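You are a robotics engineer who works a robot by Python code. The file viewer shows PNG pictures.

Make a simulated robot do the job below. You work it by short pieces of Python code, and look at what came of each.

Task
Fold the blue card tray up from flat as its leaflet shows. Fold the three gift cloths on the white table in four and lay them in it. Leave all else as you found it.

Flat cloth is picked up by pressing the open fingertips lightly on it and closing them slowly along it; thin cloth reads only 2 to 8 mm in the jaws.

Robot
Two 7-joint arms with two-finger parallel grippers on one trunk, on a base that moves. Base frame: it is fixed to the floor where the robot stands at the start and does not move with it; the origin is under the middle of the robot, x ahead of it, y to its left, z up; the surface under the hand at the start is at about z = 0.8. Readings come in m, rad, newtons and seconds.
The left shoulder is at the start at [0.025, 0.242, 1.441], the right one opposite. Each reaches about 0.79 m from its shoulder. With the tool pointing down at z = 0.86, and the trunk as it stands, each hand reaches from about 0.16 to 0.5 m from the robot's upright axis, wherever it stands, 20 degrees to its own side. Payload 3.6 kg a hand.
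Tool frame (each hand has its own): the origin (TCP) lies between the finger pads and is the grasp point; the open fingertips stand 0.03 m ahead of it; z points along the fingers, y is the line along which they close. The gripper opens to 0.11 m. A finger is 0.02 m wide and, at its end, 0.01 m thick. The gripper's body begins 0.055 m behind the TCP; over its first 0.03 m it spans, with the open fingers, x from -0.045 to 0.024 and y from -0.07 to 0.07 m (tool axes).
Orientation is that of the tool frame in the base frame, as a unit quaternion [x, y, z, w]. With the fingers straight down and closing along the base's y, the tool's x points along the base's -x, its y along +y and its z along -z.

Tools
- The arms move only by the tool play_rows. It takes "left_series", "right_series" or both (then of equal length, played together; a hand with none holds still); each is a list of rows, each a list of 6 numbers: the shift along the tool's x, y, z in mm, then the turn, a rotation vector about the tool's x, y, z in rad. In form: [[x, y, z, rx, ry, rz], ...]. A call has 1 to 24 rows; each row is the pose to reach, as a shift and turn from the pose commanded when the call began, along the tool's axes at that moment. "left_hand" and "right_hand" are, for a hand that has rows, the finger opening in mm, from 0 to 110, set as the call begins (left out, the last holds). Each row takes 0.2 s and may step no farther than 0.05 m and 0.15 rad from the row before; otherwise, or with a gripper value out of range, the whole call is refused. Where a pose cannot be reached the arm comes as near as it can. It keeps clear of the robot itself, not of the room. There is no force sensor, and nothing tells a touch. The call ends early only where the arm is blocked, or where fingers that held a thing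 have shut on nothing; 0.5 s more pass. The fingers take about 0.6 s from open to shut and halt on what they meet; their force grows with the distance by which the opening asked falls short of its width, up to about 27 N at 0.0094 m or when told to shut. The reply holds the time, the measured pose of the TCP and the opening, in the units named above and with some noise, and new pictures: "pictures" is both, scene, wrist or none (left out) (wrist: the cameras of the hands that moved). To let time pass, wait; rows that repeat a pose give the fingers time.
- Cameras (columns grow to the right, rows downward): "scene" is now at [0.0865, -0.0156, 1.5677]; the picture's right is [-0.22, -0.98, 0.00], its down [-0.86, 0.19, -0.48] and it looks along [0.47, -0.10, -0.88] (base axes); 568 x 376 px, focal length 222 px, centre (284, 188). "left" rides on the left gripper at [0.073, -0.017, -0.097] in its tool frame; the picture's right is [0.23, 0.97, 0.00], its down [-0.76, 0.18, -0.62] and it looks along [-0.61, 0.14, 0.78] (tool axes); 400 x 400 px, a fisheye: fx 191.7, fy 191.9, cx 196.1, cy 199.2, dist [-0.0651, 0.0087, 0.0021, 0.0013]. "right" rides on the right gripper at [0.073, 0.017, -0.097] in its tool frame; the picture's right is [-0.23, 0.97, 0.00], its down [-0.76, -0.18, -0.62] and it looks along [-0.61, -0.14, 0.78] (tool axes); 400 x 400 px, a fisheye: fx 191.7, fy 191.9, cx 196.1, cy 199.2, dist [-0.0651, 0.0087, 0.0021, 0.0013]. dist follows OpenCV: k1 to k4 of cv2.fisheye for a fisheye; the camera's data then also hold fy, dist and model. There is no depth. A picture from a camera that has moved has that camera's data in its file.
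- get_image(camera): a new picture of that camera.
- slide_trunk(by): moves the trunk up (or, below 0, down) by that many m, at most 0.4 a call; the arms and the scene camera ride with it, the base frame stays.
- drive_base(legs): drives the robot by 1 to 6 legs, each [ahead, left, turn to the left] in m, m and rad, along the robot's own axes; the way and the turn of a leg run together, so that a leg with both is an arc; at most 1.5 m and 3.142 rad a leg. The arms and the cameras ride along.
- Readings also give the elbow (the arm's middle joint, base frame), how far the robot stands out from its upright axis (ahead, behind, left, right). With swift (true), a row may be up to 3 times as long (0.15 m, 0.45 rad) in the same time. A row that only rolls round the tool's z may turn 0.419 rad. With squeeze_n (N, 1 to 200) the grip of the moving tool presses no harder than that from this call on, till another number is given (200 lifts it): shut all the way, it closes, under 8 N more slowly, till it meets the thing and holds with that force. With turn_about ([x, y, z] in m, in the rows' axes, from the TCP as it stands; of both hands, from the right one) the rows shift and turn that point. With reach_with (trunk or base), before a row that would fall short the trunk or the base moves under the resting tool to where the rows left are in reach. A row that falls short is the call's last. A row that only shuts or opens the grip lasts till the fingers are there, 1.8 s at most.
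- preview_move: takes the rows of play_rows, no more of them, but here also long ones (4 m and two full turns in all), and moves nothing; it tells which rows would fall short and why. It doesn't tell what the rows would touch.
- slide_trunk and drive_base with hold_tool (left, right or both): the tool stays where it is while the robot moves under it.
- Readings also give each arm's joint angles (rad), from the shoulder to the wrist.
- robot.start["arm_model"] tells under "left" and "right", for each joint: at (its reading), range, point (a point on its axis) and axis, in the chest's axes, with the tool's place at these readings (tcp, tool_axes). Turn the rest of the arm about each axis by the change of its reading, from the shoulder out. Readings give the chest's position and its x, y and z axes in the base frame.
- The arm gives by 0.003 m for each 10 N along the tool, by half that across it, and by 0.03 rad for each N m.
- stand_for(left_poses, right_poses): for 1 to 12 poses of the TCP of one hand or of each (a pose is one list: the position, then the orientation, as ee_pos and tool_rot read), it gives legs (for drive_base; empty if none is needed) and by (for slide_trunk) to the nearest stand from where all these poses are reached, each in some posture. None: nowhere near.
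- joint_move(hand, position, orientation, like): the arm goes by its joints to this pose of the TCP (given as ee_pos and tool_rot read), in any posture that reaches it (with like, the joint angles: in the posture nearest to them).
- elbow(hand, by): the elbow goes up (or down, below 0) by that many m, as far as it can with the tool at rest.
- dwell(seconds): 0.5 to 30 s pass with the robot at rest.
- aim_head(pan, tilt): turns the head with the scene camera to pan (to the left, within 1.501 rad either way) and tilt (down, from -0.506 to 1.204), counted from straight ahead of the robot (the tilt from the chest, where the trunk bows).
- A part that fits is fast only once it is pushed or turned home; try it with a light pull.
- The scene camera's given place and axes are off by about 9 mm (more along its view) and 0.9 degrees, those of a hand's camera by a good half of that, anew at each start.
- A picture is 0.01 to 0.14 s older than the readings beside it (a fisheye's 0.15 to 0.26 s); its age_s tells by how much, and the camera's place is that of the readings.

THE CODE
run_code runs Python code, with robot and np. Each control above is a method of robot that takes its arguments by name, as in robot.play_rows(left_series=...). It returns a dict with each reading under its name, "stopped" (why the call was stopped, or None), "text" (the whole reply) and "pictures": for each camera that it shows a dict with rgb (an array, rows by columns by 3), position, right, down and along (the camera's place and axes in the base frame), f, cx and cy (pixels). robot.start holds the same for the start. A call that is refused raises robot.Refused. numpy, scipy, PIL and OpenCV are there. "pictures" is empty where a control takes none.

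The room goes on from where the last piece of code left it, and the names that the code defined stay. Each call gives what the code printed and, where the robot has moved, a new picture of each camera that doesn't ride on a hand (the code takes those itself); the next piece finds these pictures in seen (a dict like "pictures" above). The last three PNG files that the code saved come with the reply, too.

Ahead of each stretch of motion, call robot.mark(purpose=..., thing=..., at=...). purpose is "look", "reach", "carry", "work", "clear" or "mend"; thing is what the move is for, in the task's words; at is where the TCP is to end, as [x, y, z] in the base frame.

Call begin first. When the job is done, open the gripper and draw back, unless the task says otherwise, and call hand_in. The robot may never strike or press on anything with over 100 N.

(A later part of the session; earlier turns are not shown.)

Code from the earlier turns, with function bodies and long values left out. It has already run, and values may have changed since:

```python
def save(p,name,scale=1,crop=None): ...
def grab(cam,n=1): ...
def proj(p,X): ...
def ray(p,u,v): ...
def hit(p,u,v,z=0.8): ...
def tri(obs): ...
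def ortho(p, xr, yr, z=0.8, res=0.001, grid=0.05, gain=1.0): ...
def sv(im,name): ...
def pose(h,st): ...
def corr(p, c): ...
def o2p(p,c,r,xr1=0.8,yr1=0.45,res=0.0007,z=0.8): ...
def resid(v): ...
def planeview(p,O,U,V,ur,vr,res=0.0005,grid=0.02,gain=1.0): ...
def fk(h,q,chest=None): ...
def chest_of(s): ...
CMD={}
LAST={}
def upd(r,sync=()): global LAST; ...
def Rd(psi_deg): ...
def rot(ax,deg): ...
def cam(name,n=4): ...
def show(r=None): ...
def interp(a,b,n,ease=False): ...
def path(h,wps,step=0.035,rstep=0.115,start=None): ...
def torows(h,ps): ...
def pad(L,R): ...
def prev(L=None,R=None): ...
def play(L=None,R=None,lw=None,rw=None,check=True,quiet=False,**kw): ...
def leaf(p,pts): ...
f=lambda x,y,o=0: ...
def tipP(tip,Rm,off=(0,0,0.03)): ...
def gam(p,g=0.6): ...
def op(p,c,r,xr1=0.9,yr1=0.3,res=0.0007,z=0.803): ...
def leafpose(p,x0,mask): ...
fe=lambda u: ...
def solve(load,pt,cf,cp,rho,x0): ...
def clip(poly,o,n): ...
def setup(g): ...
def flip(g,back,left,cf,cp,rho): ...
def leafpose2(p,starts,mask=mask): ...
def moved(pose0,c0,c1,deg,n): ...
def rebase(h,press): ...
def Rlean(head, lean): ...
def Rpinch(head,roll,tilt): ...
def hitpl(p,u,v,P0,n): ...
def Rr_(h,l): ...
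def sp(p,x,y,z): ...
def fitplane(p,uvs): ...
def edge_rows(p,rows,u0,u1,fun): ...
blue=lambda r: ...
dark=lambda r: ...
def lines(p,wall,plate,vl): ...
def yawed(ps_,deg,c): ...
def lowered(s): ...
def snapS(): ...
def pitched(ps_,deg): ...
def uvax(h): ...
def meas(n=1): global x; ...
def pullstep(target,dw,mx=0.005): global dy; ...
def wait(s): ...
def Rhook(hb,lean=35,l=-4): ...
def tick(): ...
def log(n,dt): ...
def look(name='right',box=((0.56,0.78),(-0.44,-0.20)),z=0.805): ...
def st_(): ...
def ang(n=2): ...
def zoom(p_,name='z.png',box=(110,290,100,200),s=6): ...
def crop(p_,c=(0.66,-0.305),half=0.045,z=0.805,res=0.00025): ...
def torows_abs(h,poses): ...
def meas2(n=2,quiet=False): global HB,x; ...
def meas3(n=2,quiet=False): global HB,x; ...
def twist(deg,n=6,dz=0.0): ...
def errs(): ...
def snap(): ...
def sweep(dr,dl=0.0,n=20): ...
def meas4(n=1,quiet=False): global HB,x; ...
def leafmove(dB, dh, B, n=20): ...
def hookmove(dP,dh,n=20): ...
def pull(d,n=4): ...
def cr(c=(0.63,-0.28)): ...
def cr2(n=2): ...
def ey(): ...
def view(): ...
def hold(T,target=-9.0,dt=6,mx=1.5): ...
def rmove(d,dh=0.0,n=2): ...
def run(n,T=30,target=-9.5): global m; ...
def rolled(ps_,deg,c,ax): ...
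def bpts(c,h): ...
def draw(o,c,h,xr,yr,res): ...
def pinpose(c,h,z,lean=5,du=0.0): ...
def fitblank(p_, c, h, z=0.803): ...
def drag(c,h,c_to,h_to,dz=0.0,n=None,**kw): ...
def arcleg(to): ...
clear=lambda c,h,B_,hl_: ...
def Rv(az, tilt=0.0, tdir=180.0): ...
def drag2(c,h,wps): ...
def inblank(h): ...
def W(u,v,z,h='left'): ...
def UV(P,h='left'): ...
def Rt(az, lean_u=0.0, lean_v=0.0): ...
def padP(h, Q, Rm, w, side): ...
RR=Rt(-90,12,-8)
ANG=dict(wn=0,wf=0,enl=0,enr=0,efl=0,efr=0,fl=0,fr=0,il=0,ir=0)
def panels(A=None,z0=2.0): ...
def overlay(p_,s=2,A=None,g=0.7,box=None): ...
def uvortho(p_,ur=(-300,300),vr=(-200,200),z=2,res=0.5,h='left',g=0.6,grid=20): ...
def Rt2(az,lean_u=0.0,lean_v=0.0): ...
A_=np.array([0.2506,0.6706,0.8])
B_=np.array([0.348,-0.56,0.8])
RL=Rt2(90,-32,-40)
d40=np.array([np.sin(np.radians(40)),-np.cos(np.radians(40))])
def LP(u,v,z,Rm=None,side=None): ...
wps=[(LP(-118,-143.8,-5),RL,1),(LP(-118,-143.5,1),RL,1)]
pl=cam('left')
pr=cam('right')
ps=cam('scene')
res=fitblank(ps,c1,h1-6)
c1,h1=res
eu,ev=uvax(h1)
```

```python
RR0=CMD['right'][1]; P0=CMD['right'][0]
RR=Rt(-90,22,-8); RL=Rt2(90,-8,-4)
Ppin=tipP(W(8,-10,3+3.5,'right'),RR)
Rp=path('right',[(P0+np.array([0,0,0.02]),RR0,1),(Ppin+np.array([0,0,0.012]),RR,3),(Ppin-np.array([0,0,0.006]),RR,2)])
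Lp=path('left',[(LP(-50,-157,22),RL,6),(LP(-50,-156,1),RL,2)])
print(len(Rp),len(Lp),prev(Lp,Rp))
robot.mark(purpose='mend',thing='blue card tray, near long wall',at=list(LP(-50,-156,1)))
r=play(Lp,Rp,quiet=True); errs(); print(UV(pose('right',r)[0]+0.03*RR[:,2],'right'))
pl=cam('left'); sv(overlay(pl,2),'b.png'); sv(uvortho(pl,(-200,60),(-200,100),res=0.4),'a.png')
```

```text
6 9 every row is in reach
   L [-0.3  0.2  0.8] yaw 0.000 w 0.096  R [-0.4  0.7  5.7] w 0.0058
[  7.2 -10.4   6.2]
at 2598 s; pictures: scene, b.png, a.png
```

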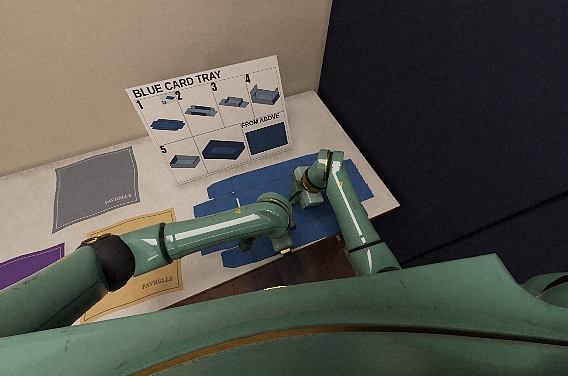

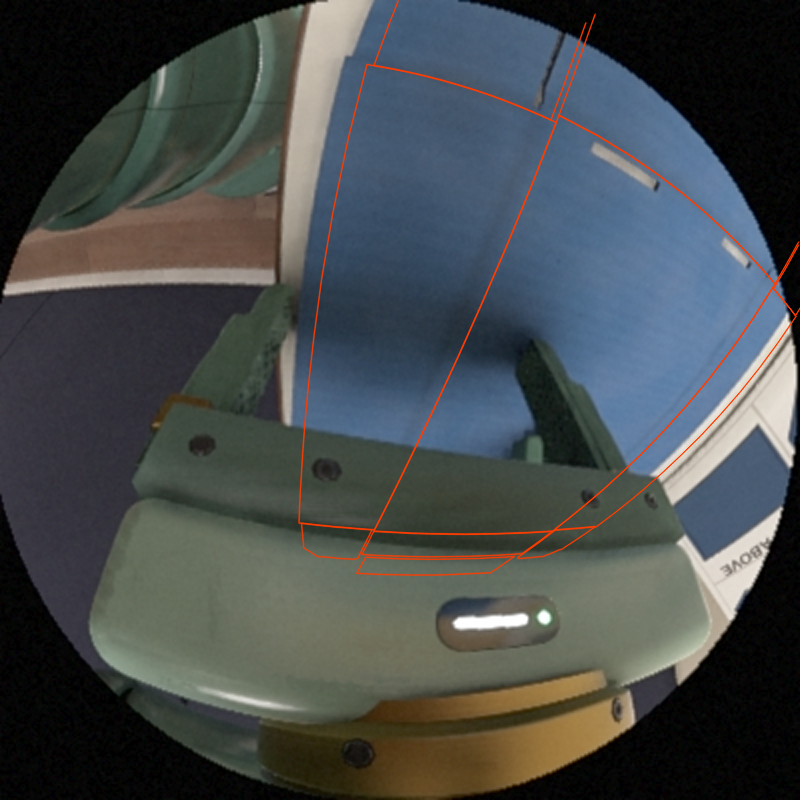

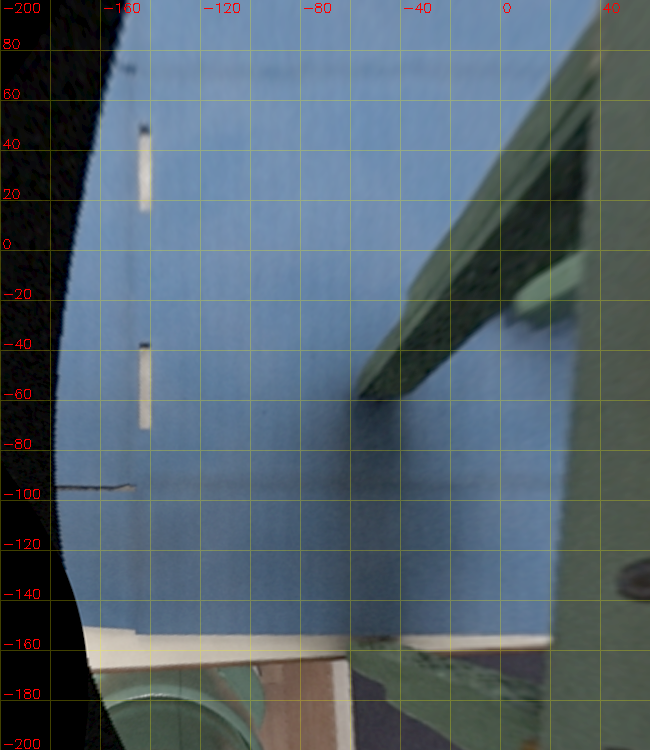

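```python
def eUV(h):
    e=(pose(h,LAST)[0]-CMD[h][0])*1000; return np.round([e@eu,e@ev,e[2]],1)
robot.mark(purpose='work',thing='blue card tray, near long wall',at=list(LP(-50,-135,38)))
r=play(path('left',[(LP(-50,-153,1.5),RL,1),(LP(-50,-150,1.8),RL,1)]),path('right',[(Ppin-np.array([0,0,0.009]),RR,1)]),quiet=True); print(eUV('left'),eUV('right'),LAST['left_width'])
for th in (4,9):
    t=np.radians(th)
    r=play(path('left',[(LP(-50,-94-56*np.cos(t),1.8+58*np.sin(t)),RL,1)]),quiet=True,check=False); print(th,eUV('left'),eUV('right'),LAST['left_width'])
pl=cam('left'); ANG['wn']=9; sv(overlay(pl,2),'b.png'); sv(uvortho(pl,(-200,60),(-200,100),res=0.4),'a.png')
```

```text
[ 0.  -3.5 -0.1] [-0.8 -0.4  8.6] 0.097
4 [-0.  -2.9 -1.1] [-0.7 -0.2  8.6] 0.097
9 [-0.1  0.2 -0.2] [-0.3  0.5  8.5] 0.096
at 2600 s; pictures: scene, b.png, a.png
```

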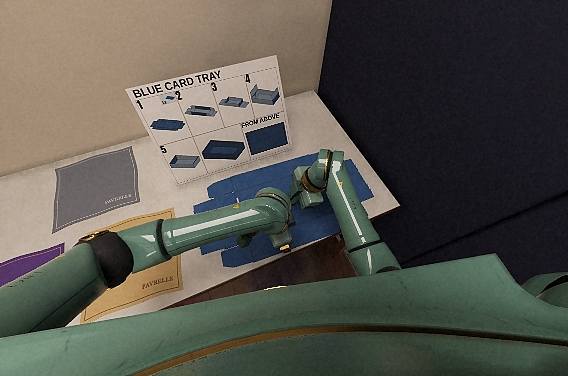

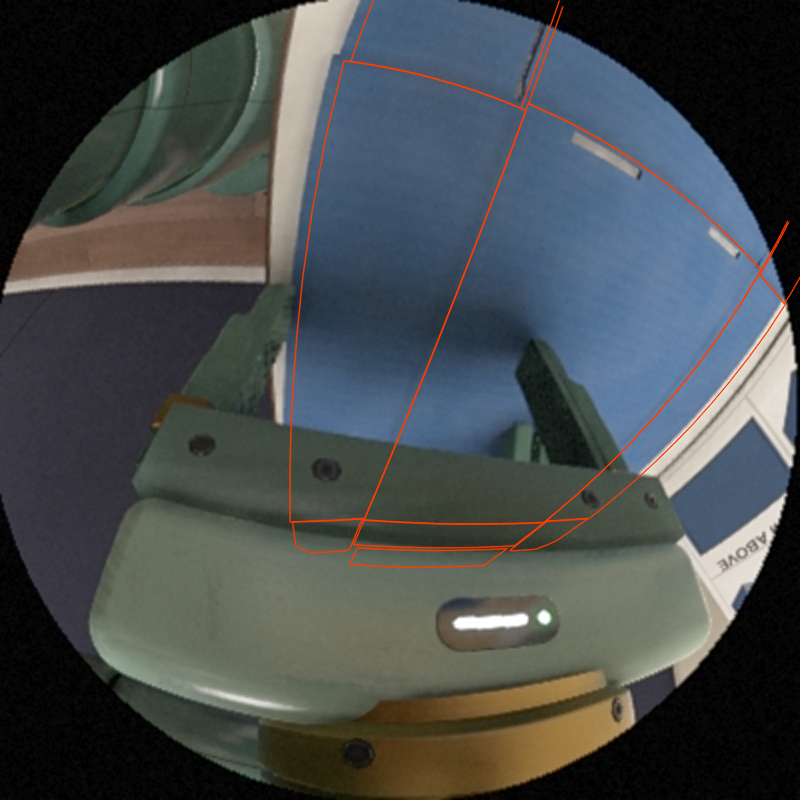

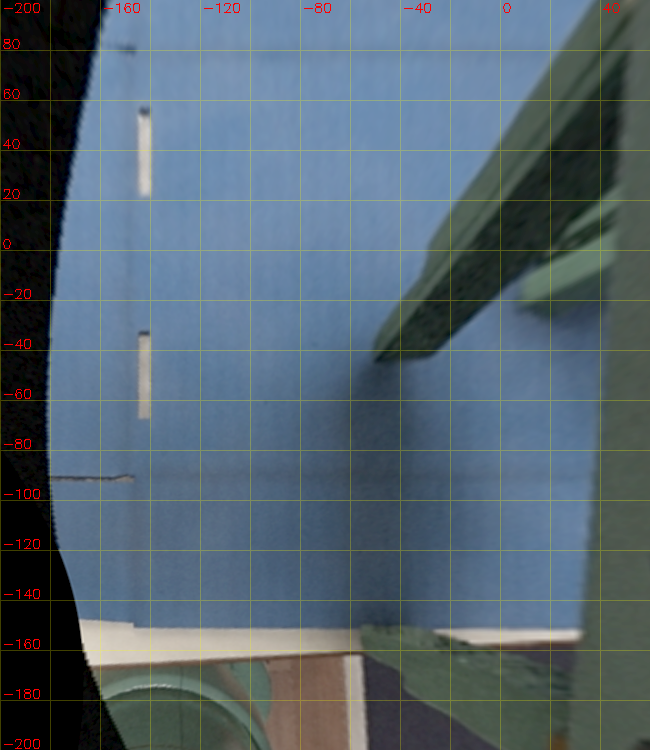

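```python
ANG['wn']=0
RL=Rt2(90,-20,-28)
Lp=path('left',[(LP(-55,-176,10,Rt2(90,-14,-16)),Rt2(90,-14,-16),2),(LP(-60,-177,-28),RL,2)])
Pa=Ppin-np.array([0,0,0.005])
Rp=path('right',[(Pa,RR,3),(Pa-0.033*ev,RR,5)])
print(prev(Lp,Rp))
robot.mark(purpose='mend',thing='blue card tray, near long wall',at=list(LP(-60,-177,-28)))
r=play(Lp,Rp,quiet=True); print(eUV('left'),eUV('right'),LAST['left_width'])
pl=cam('left'); ps=cam('scene'); res=fitblank(ps,c1-0.03*ev[:2],h1); print(res, UV(np.r_[res[0],0.8]))
sv(overlay(pl,2),'b.png'); sv(uvortho(pl,(-200,60),(-220,80),res=0.4),'a.png')
```

```text
every row is in reach
[ 0.1 -0.3 -0.3] [-0.9  1.5  4.5] 0.096
(array([ 0.4444, -0.2232]), np.float64(0.6713030941422884)) [ -0.6 -31.    0. ]
at 2602 s; pictures: scene, b.png, a.png
```

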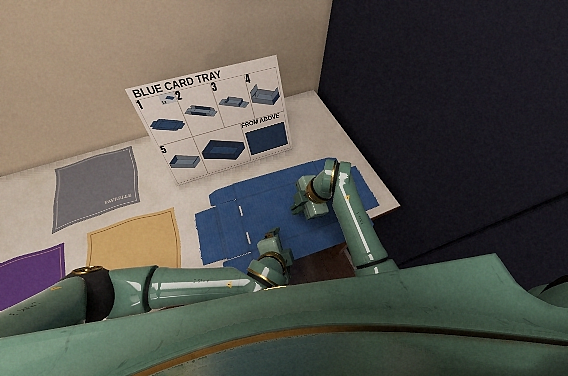

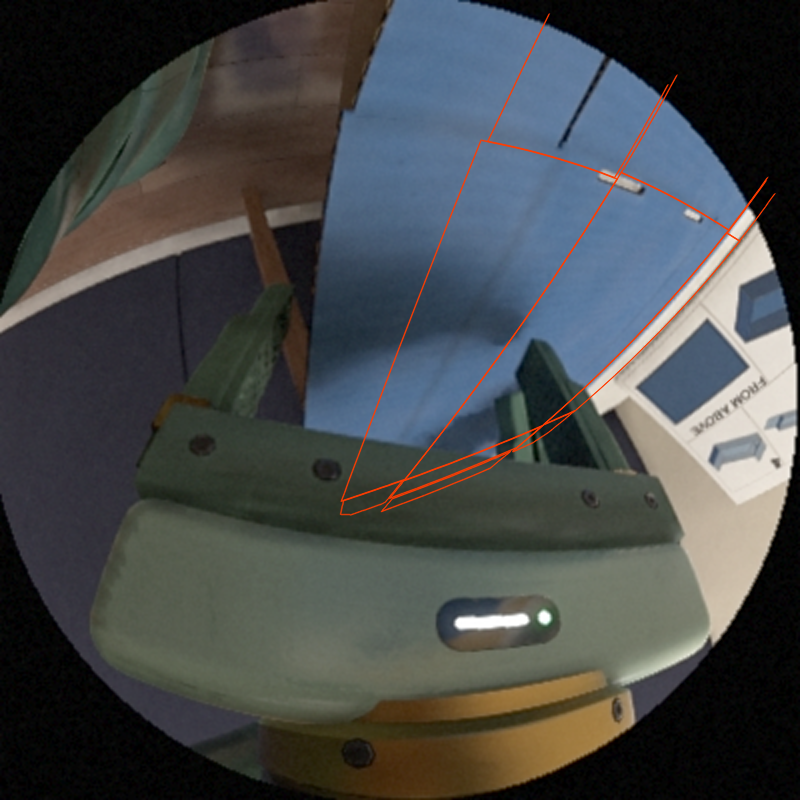

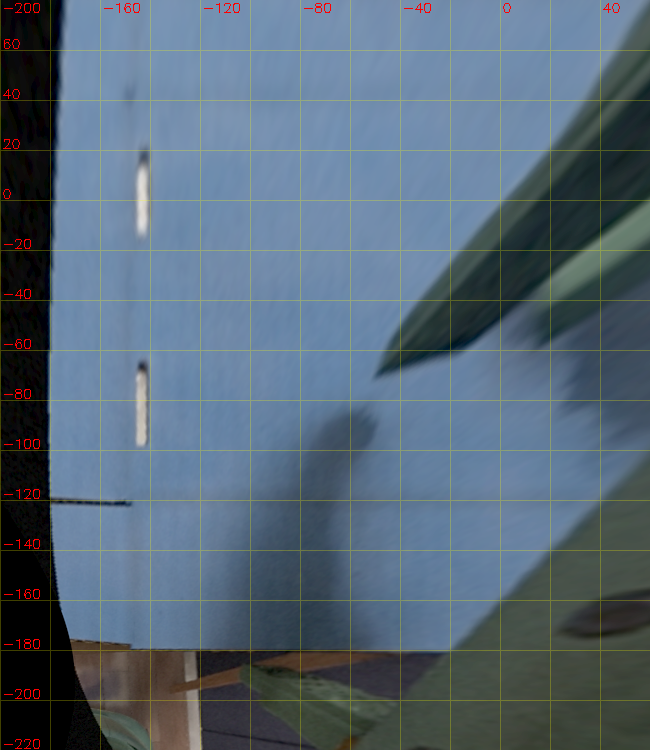

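```python
c1,h1=res; eu,ev=uvax(h1); RL=CMD['left'][1]
Ppin=CMD['right'][0]+np.array([0,0,0.005])
d28=np.array([np.sin(np.radians(28)),-np.cos(np.radians(28))])
def Tn(th,s=24,itf=1.0):
    t=np.radians(th); E=np.array([-90-59.5*np.cos(t),59.5*np.sin(t)]); return E+s*d28+itf*np.array([np.cos(t),-np.sin(t)])
wps=[(LP(-60,*Tn(th)),RL,1) for th in (0,7,15,23,31,40)]
robot.mark(purpose='work',thing='blue card tray, near long wall',at=list(wps[-1][0]))
r=play(path('left',wps),path('right',[(Ppin-np.array([0,0,0.009]),RR,1)]),quiet=True); print(eUV('left'),eUV('right'),LAST['left_width'])
ANG['wn']=40
pl=cam('left'); pr=cam('right'); sv(np.hstack([overlay(pl,2),overlay(pr,2)]),'b.png')
```

```text
[-1.2 -4.4 -1.1] [-0.5  3.   8.4] 0.0975
at 2604 s; pictures: scene, b.png
```

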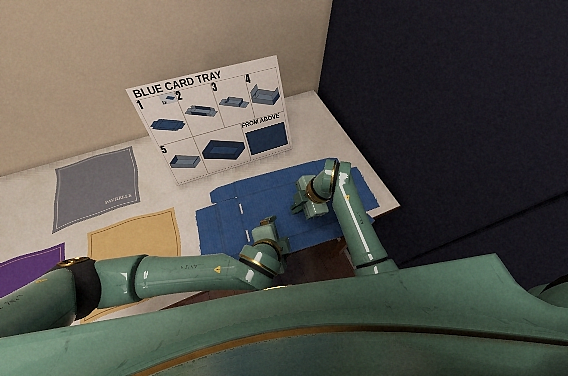

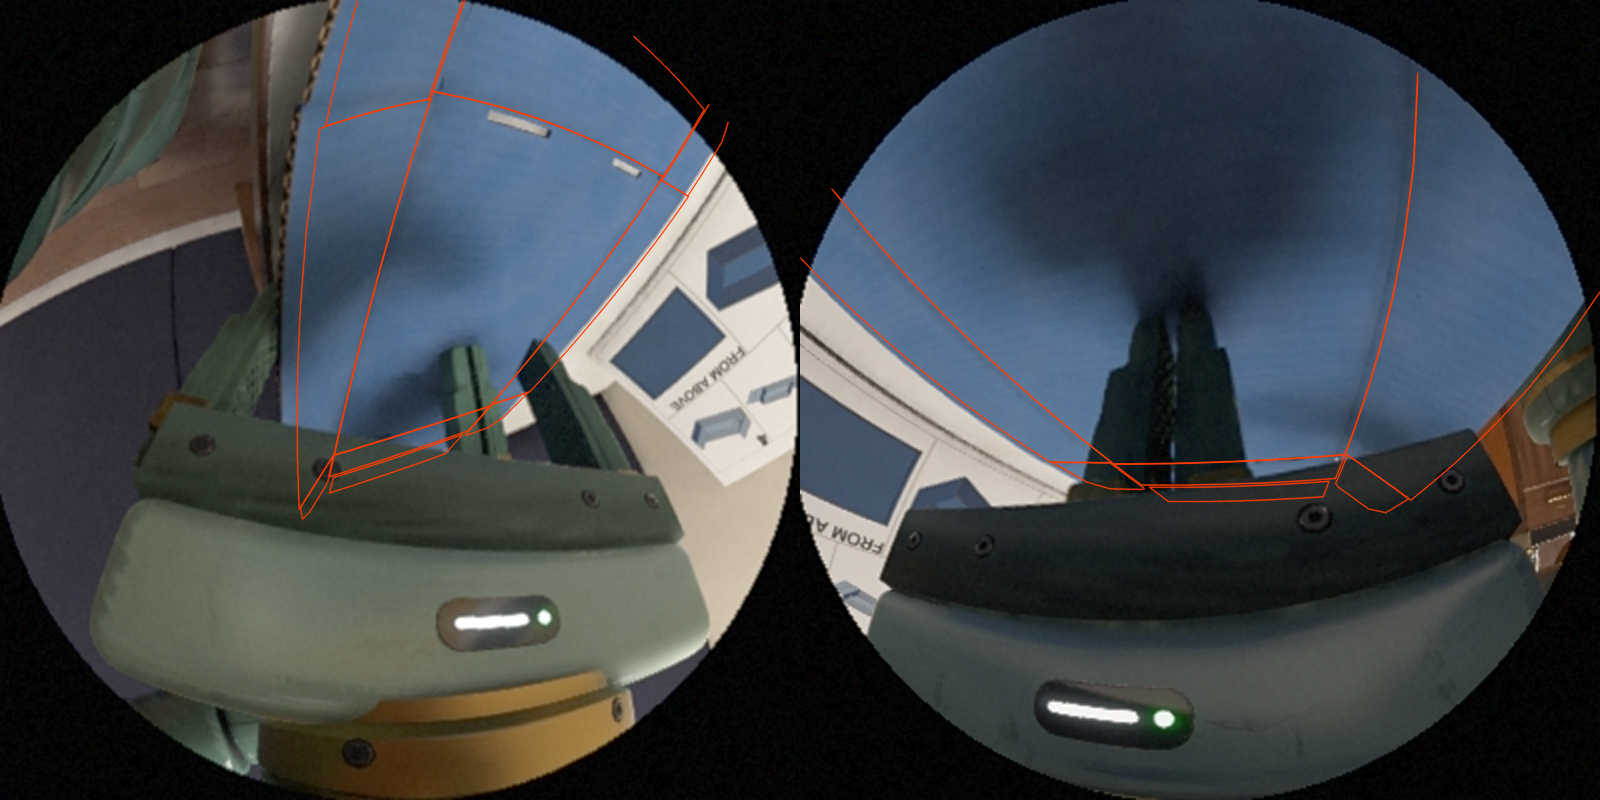

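```python
def Tface(th,rho,sgn=-1,hv=90,t=2.0,hz=1.5):
    a=np.radians(th); return np.array([sgn*(hv+rho*np.cos(a)+t*np.sin(a)), hz+rho*np.sin(a)-t*np.cos(a)])
wps=[(LP(-60,*Tn(th,21,0)),RL,1) for th in (50,61)]+[(LP(-60,*(Tface(72,42)-1.5*d28)),RL,1)]
r=play(path('left',wps),quiet=True); print(eUV('left'),eUV('right'),LAST['left_width'])
ANG['wn']=68
pl=cam('left'); pr=cam('right'); sv(np.hstack([overlay(pl,2),overlay(pr,2)]),'b.png')
```

```text
[-0.4 -1.7 -2.7] [-0.4  3.   8.4] 0.0972
at 2605 s; pictures: scene, b.png
```

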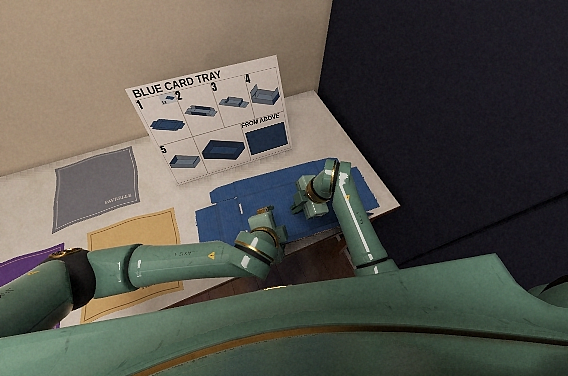

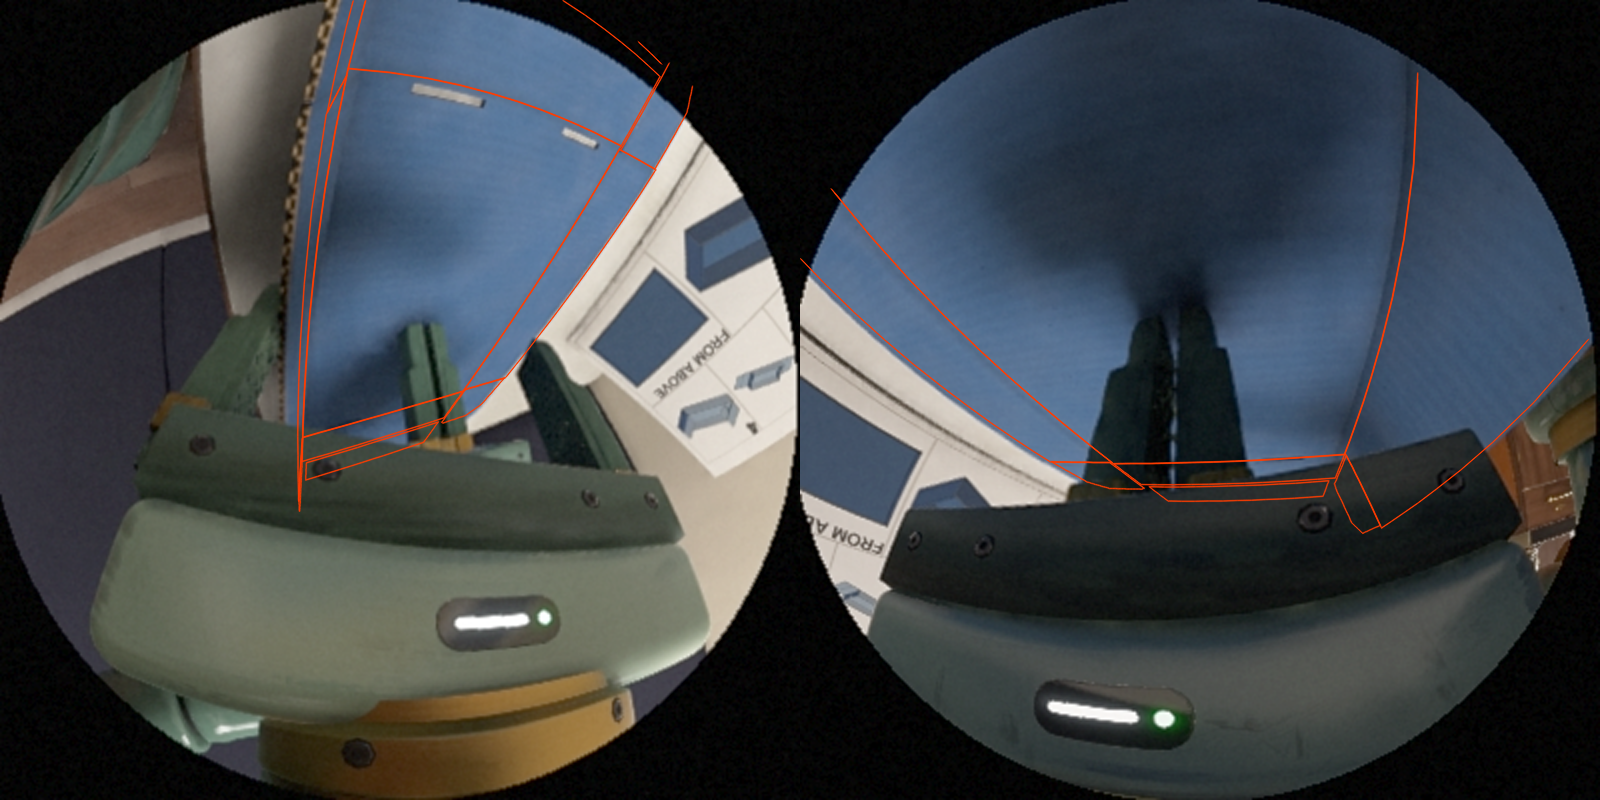

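```python
wps=[(LP(-60,*(Tface(th,rho)-3*d28)),RL,1) for th,rho in ((84,43),(95,44),(106,44),(117,44))]
r=play(path('left',wps),quiet=True); print(eUV('left'),eUV('right'),LAST['left_width'])
ANG['wn']=114
pl1=cam('left'); pr1=cam('right'); im1=np.hstack([overlay(pl1,2),overlay(pr1,2)]); sv(im1,'a.png')
wps=[(LP(-60,*(Tface(th,rho)-3*d28)),RL,1) for th,rho in ((98,44),(78,45))]
r=play(path('left',wps),quiet=True); print(eUV('left'),eUV('right'),LAST['left_width'])
ANG['wn']=90
pl=cam('left'); pr=cam('right'); sv(np.hstack([overlay(pl,2),overlay(pr,2)]),'b.png')
```

```text
[-0.2 -2.6  0.3] [-0.7  3.2  8.4] 0.0968
[-0.3 -0.4 -0.9] [-0.6  3.3  8.4] 0.0964
at 2607 s; pictures: scene, a.png, b.png
```

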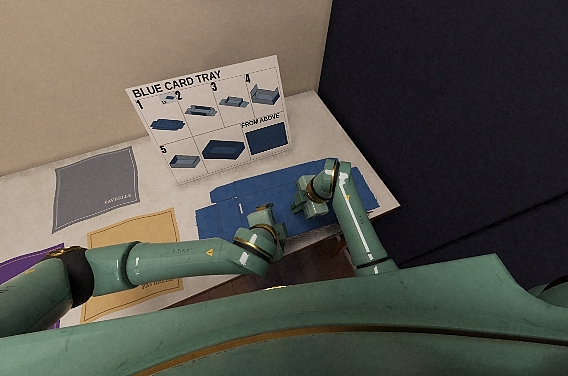

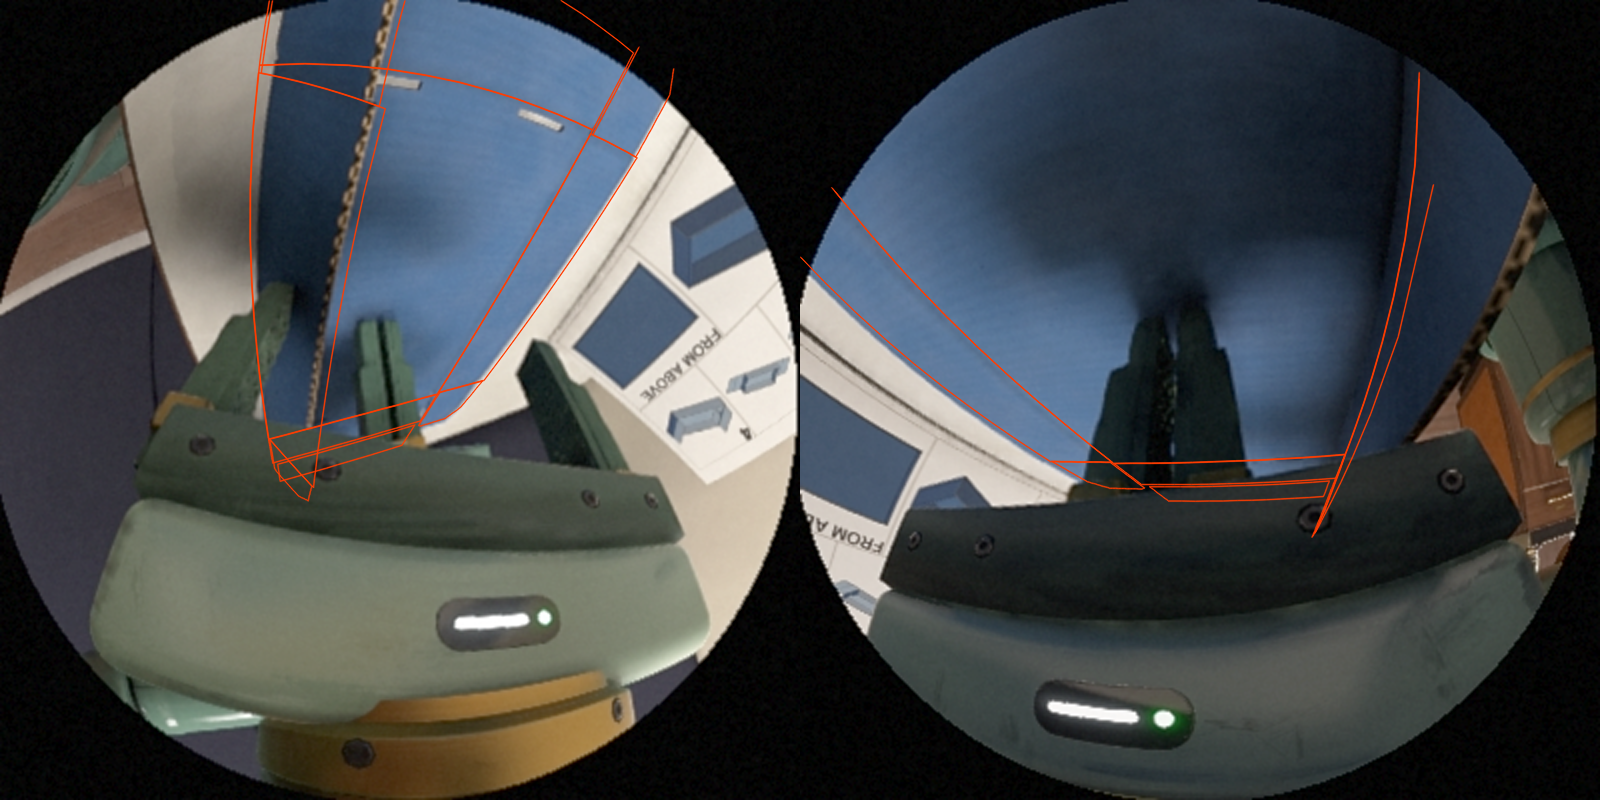

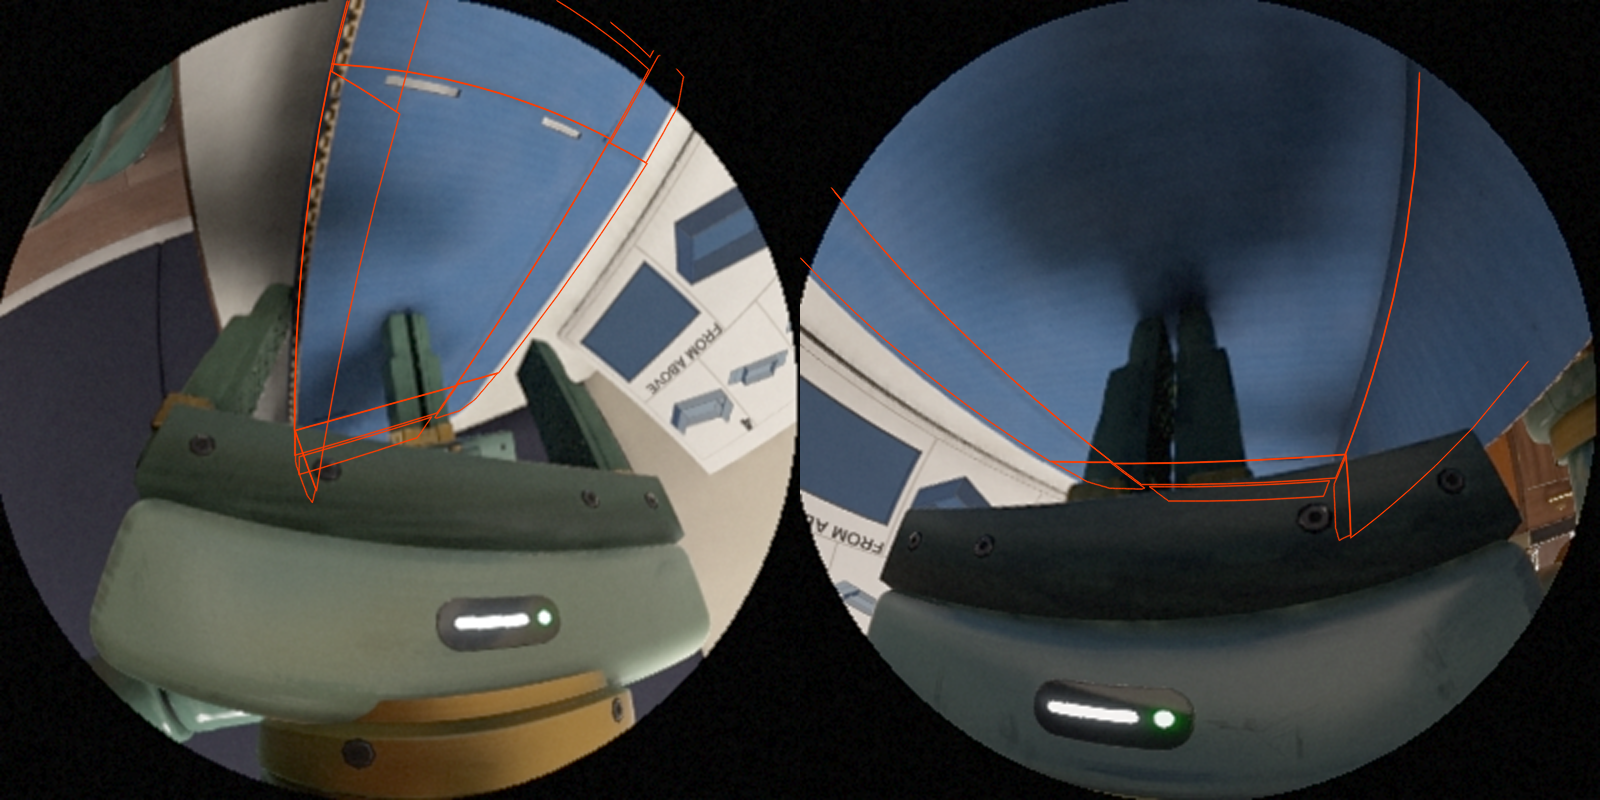

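```python
wps=[(LP(-60,*(Tface(th,rho,hv=86)-3*d28)),RL,1) for th,rho in ((100,45),(118,46),(131,47),(143,47))]
r=play(path('left',wps),quiet=True); print(eUV('left'),eUV('right'),LAST['left_width'])
c1=c1+0.003*ev[:2]
ANG['wn']=138
pl1=cam('left'); pr1=cam('right'); im1=np.hstack([overlay(pl1,2),overlay(pr1,2)]); sv(im1,'a.png')
```

```text
[ 1.2 -3.7  1.7] [-0.6  3.1  8.4] 0.097
at 2608 s; pictures: scene, a.png
```

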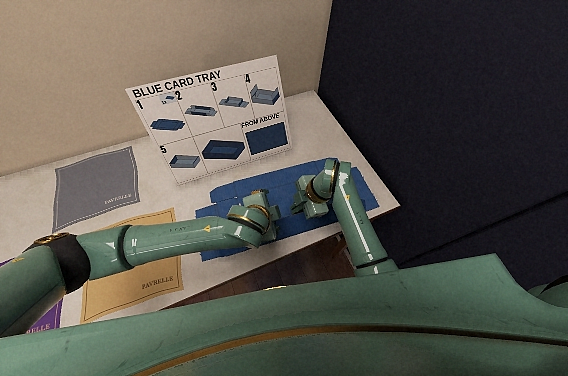

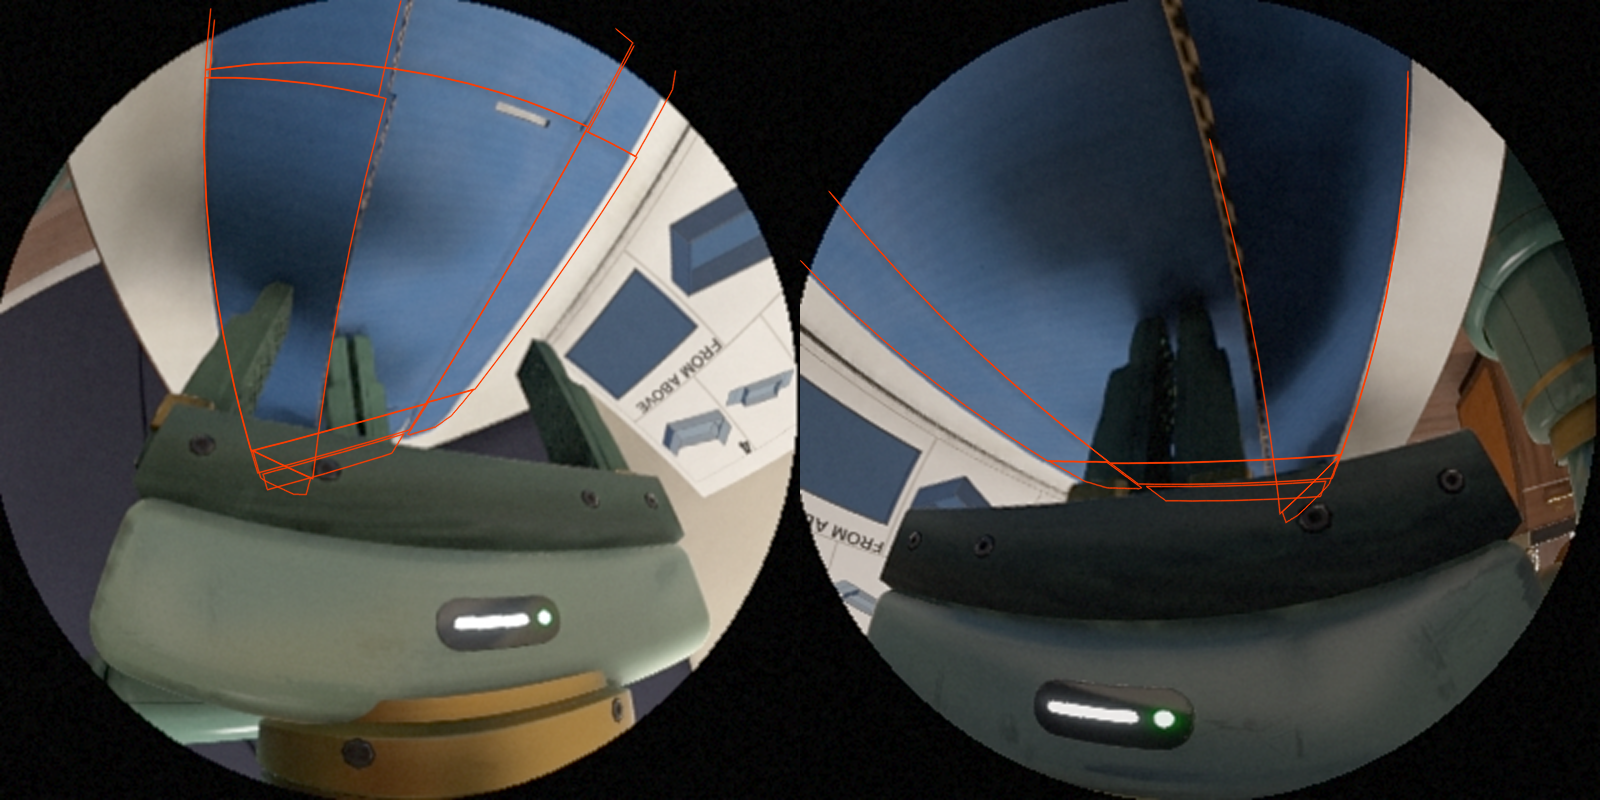

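```python
wps=[(LP(-60,*(Tface(th,rho,hv=89)-3*d28)),RL,1) for th,rho in ((120,48),(98,49),(72,52))]
r=play(path('left',wps),quiet=True); print(eUV('left'),eUV('right'),LAST['left_width'])
ANG['wn']=85
pl=cam('left'); pr=cam('right'); sv(np.hstack([overlay(pl,2),overlay(pr,2)]),'b.png')
```

```text
[-0.1  0.7 -0.2] [-0.6  3.3  8.4] 0.0961
at 2609 s; pictures: scene, b.png
```

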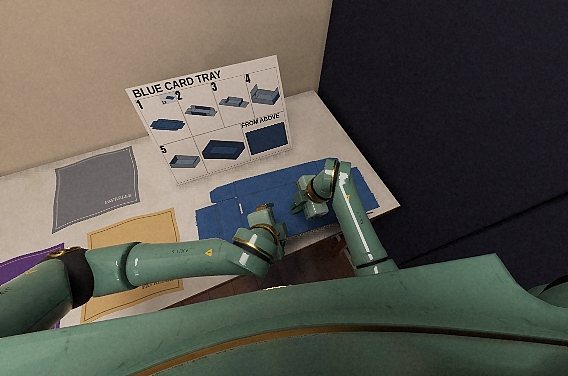

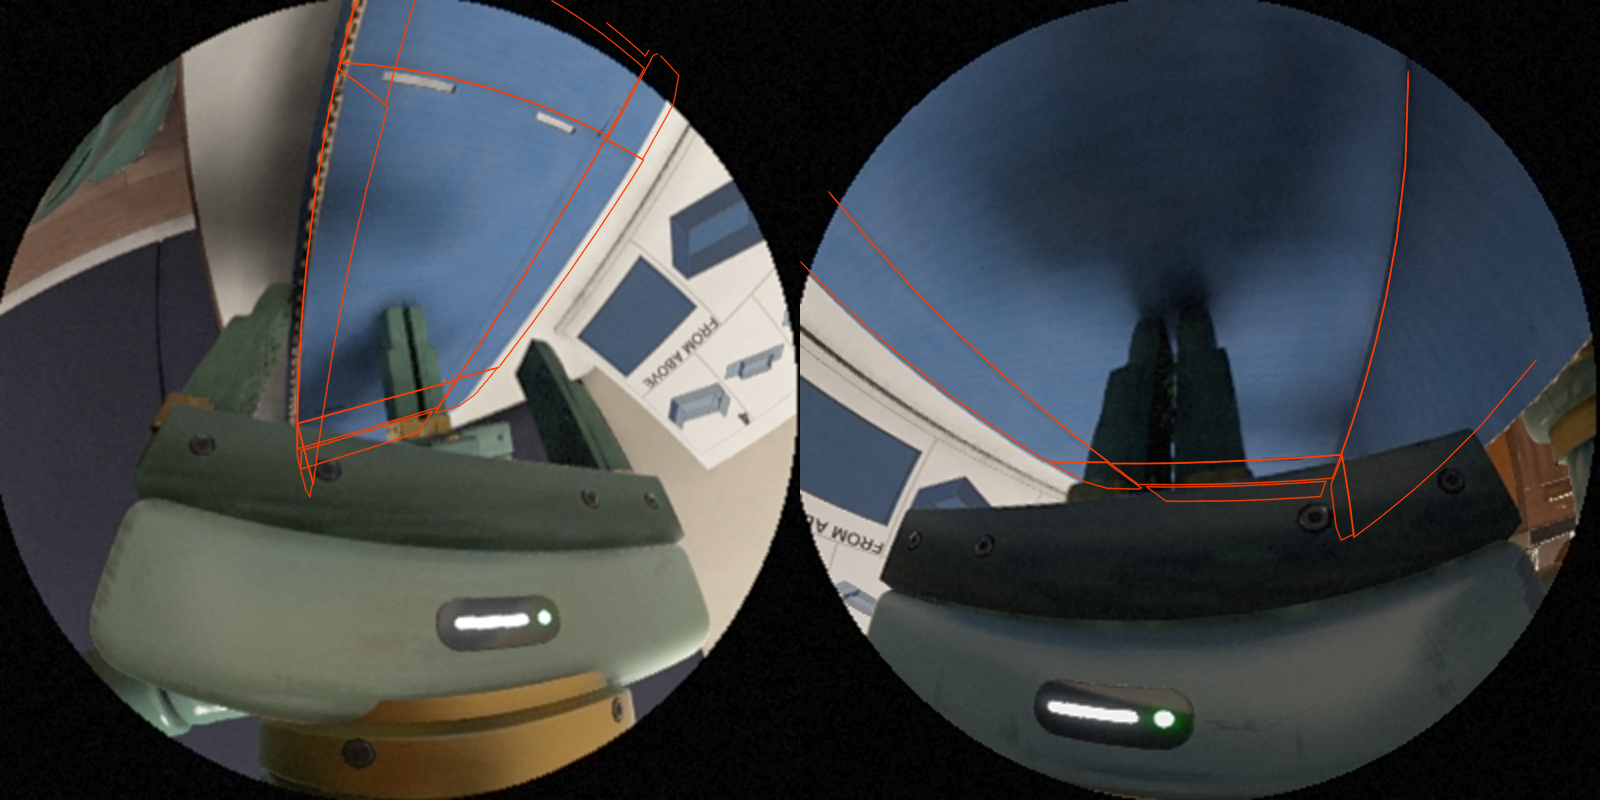

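```python
P0=CMD['right'][0]; RR0=CMD['right'][1]; tip0=UV(pose('right',LAST)[0]+0.03*RR0[:,2],'right'); print(tip0)
RR=Rt(-90,22,-3); Ppin=tipP(W(tip0[0],2,tip0[2],'right'),RR)
Rp=path('right',[(P0+np.array([0,0,0.013])+0.003*ev,RR0,1),(Ppin+np.array([0,0,0.004]),RR,1),(Ppin-np.array([0,0,0.008]),RR,1)])
RL2=Rt2(90,-20,-18)
wps=[(CMD['left'][0],RL,2)]+[(LP(-60,*(Tface(th,rho,hv=88)-3*d28)),RL,1) for th,rho in ((92,48),(112,47),(130,47),(145,47),(156,47))]
Lp=path('left',wps)
print(prev(Lp,Rp))
robot.mark(purpose='work',thing='blue card tray, near long wall',at=list(wps[-1][0]))
r=play(Lp,Rp,quiet=True); print(eUV('left'),eUV('right'),LAST['left_width'])
for k in range(3):
    wait(1.0); print(eUV('left'),eUV('right'),LAST['left_width'])
ANG['wn']=152
pl=cam('left'); pr=cam('right'); sv(np.hstack([overlay(pl,2),overlay(pr,2)]),'b.png')
```

```text
[  8.1 -11.6   5.9]
every row is in reach
[ 1.5 -3.3  6.2] [-0.1  0.1  7.7] 0.0957
[ 1.4 -2.5  5.2] [-0.1  0.1  7.7] 0.0958
[ 1.4 -2.5  5.2] [-0.1  0.1  7.7] 0.0958
[ 1.4 -2.5  5.1] [-0.1  0.1  7.7] 0.0958
at 2614 s; pictures: scene, b.png
```

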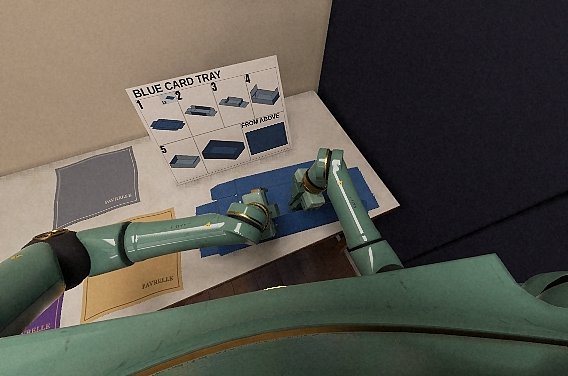

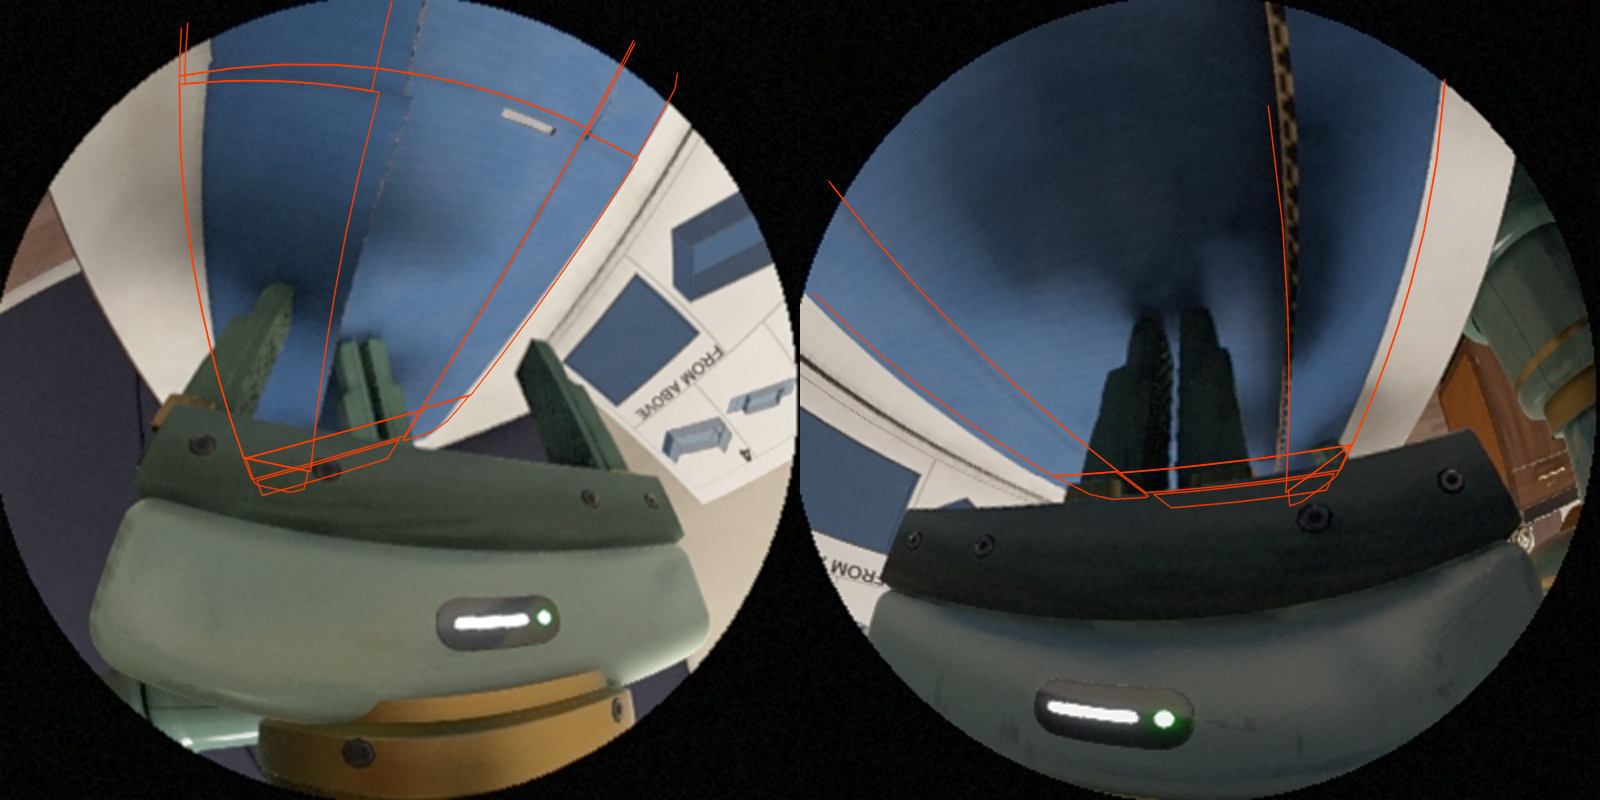

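```python
wps=[(LP(-60,*(Tface(th,rho,hv=84)-3*d28)),RL,1) for th,rho in ((128,48),(105,50),(80,54),(62,66))]
robot.mark(purpose='clear',thing='blue card tray, near long wall',at=list(wps[-1][0]))
r=play(path('left',wps),quiet=True); print(eUV('left'),eUV('right'),LAST['left_width'])
ANG['wn']=70
pl=cam('left'); pr=cam('right'); ps=cam('scene')
sv(np.hstack([overlay(pl,2),overlay(pr,2)]),'b.png'); sv(overlay(ps,3,box=(130,430,90,310)),'a.png')
```

```text
[ 0.5 -0.2 -0.2] [-0.2  0.5  7.7] 0.096
at 2616 s; pictures: scene, b.png, a.png
```

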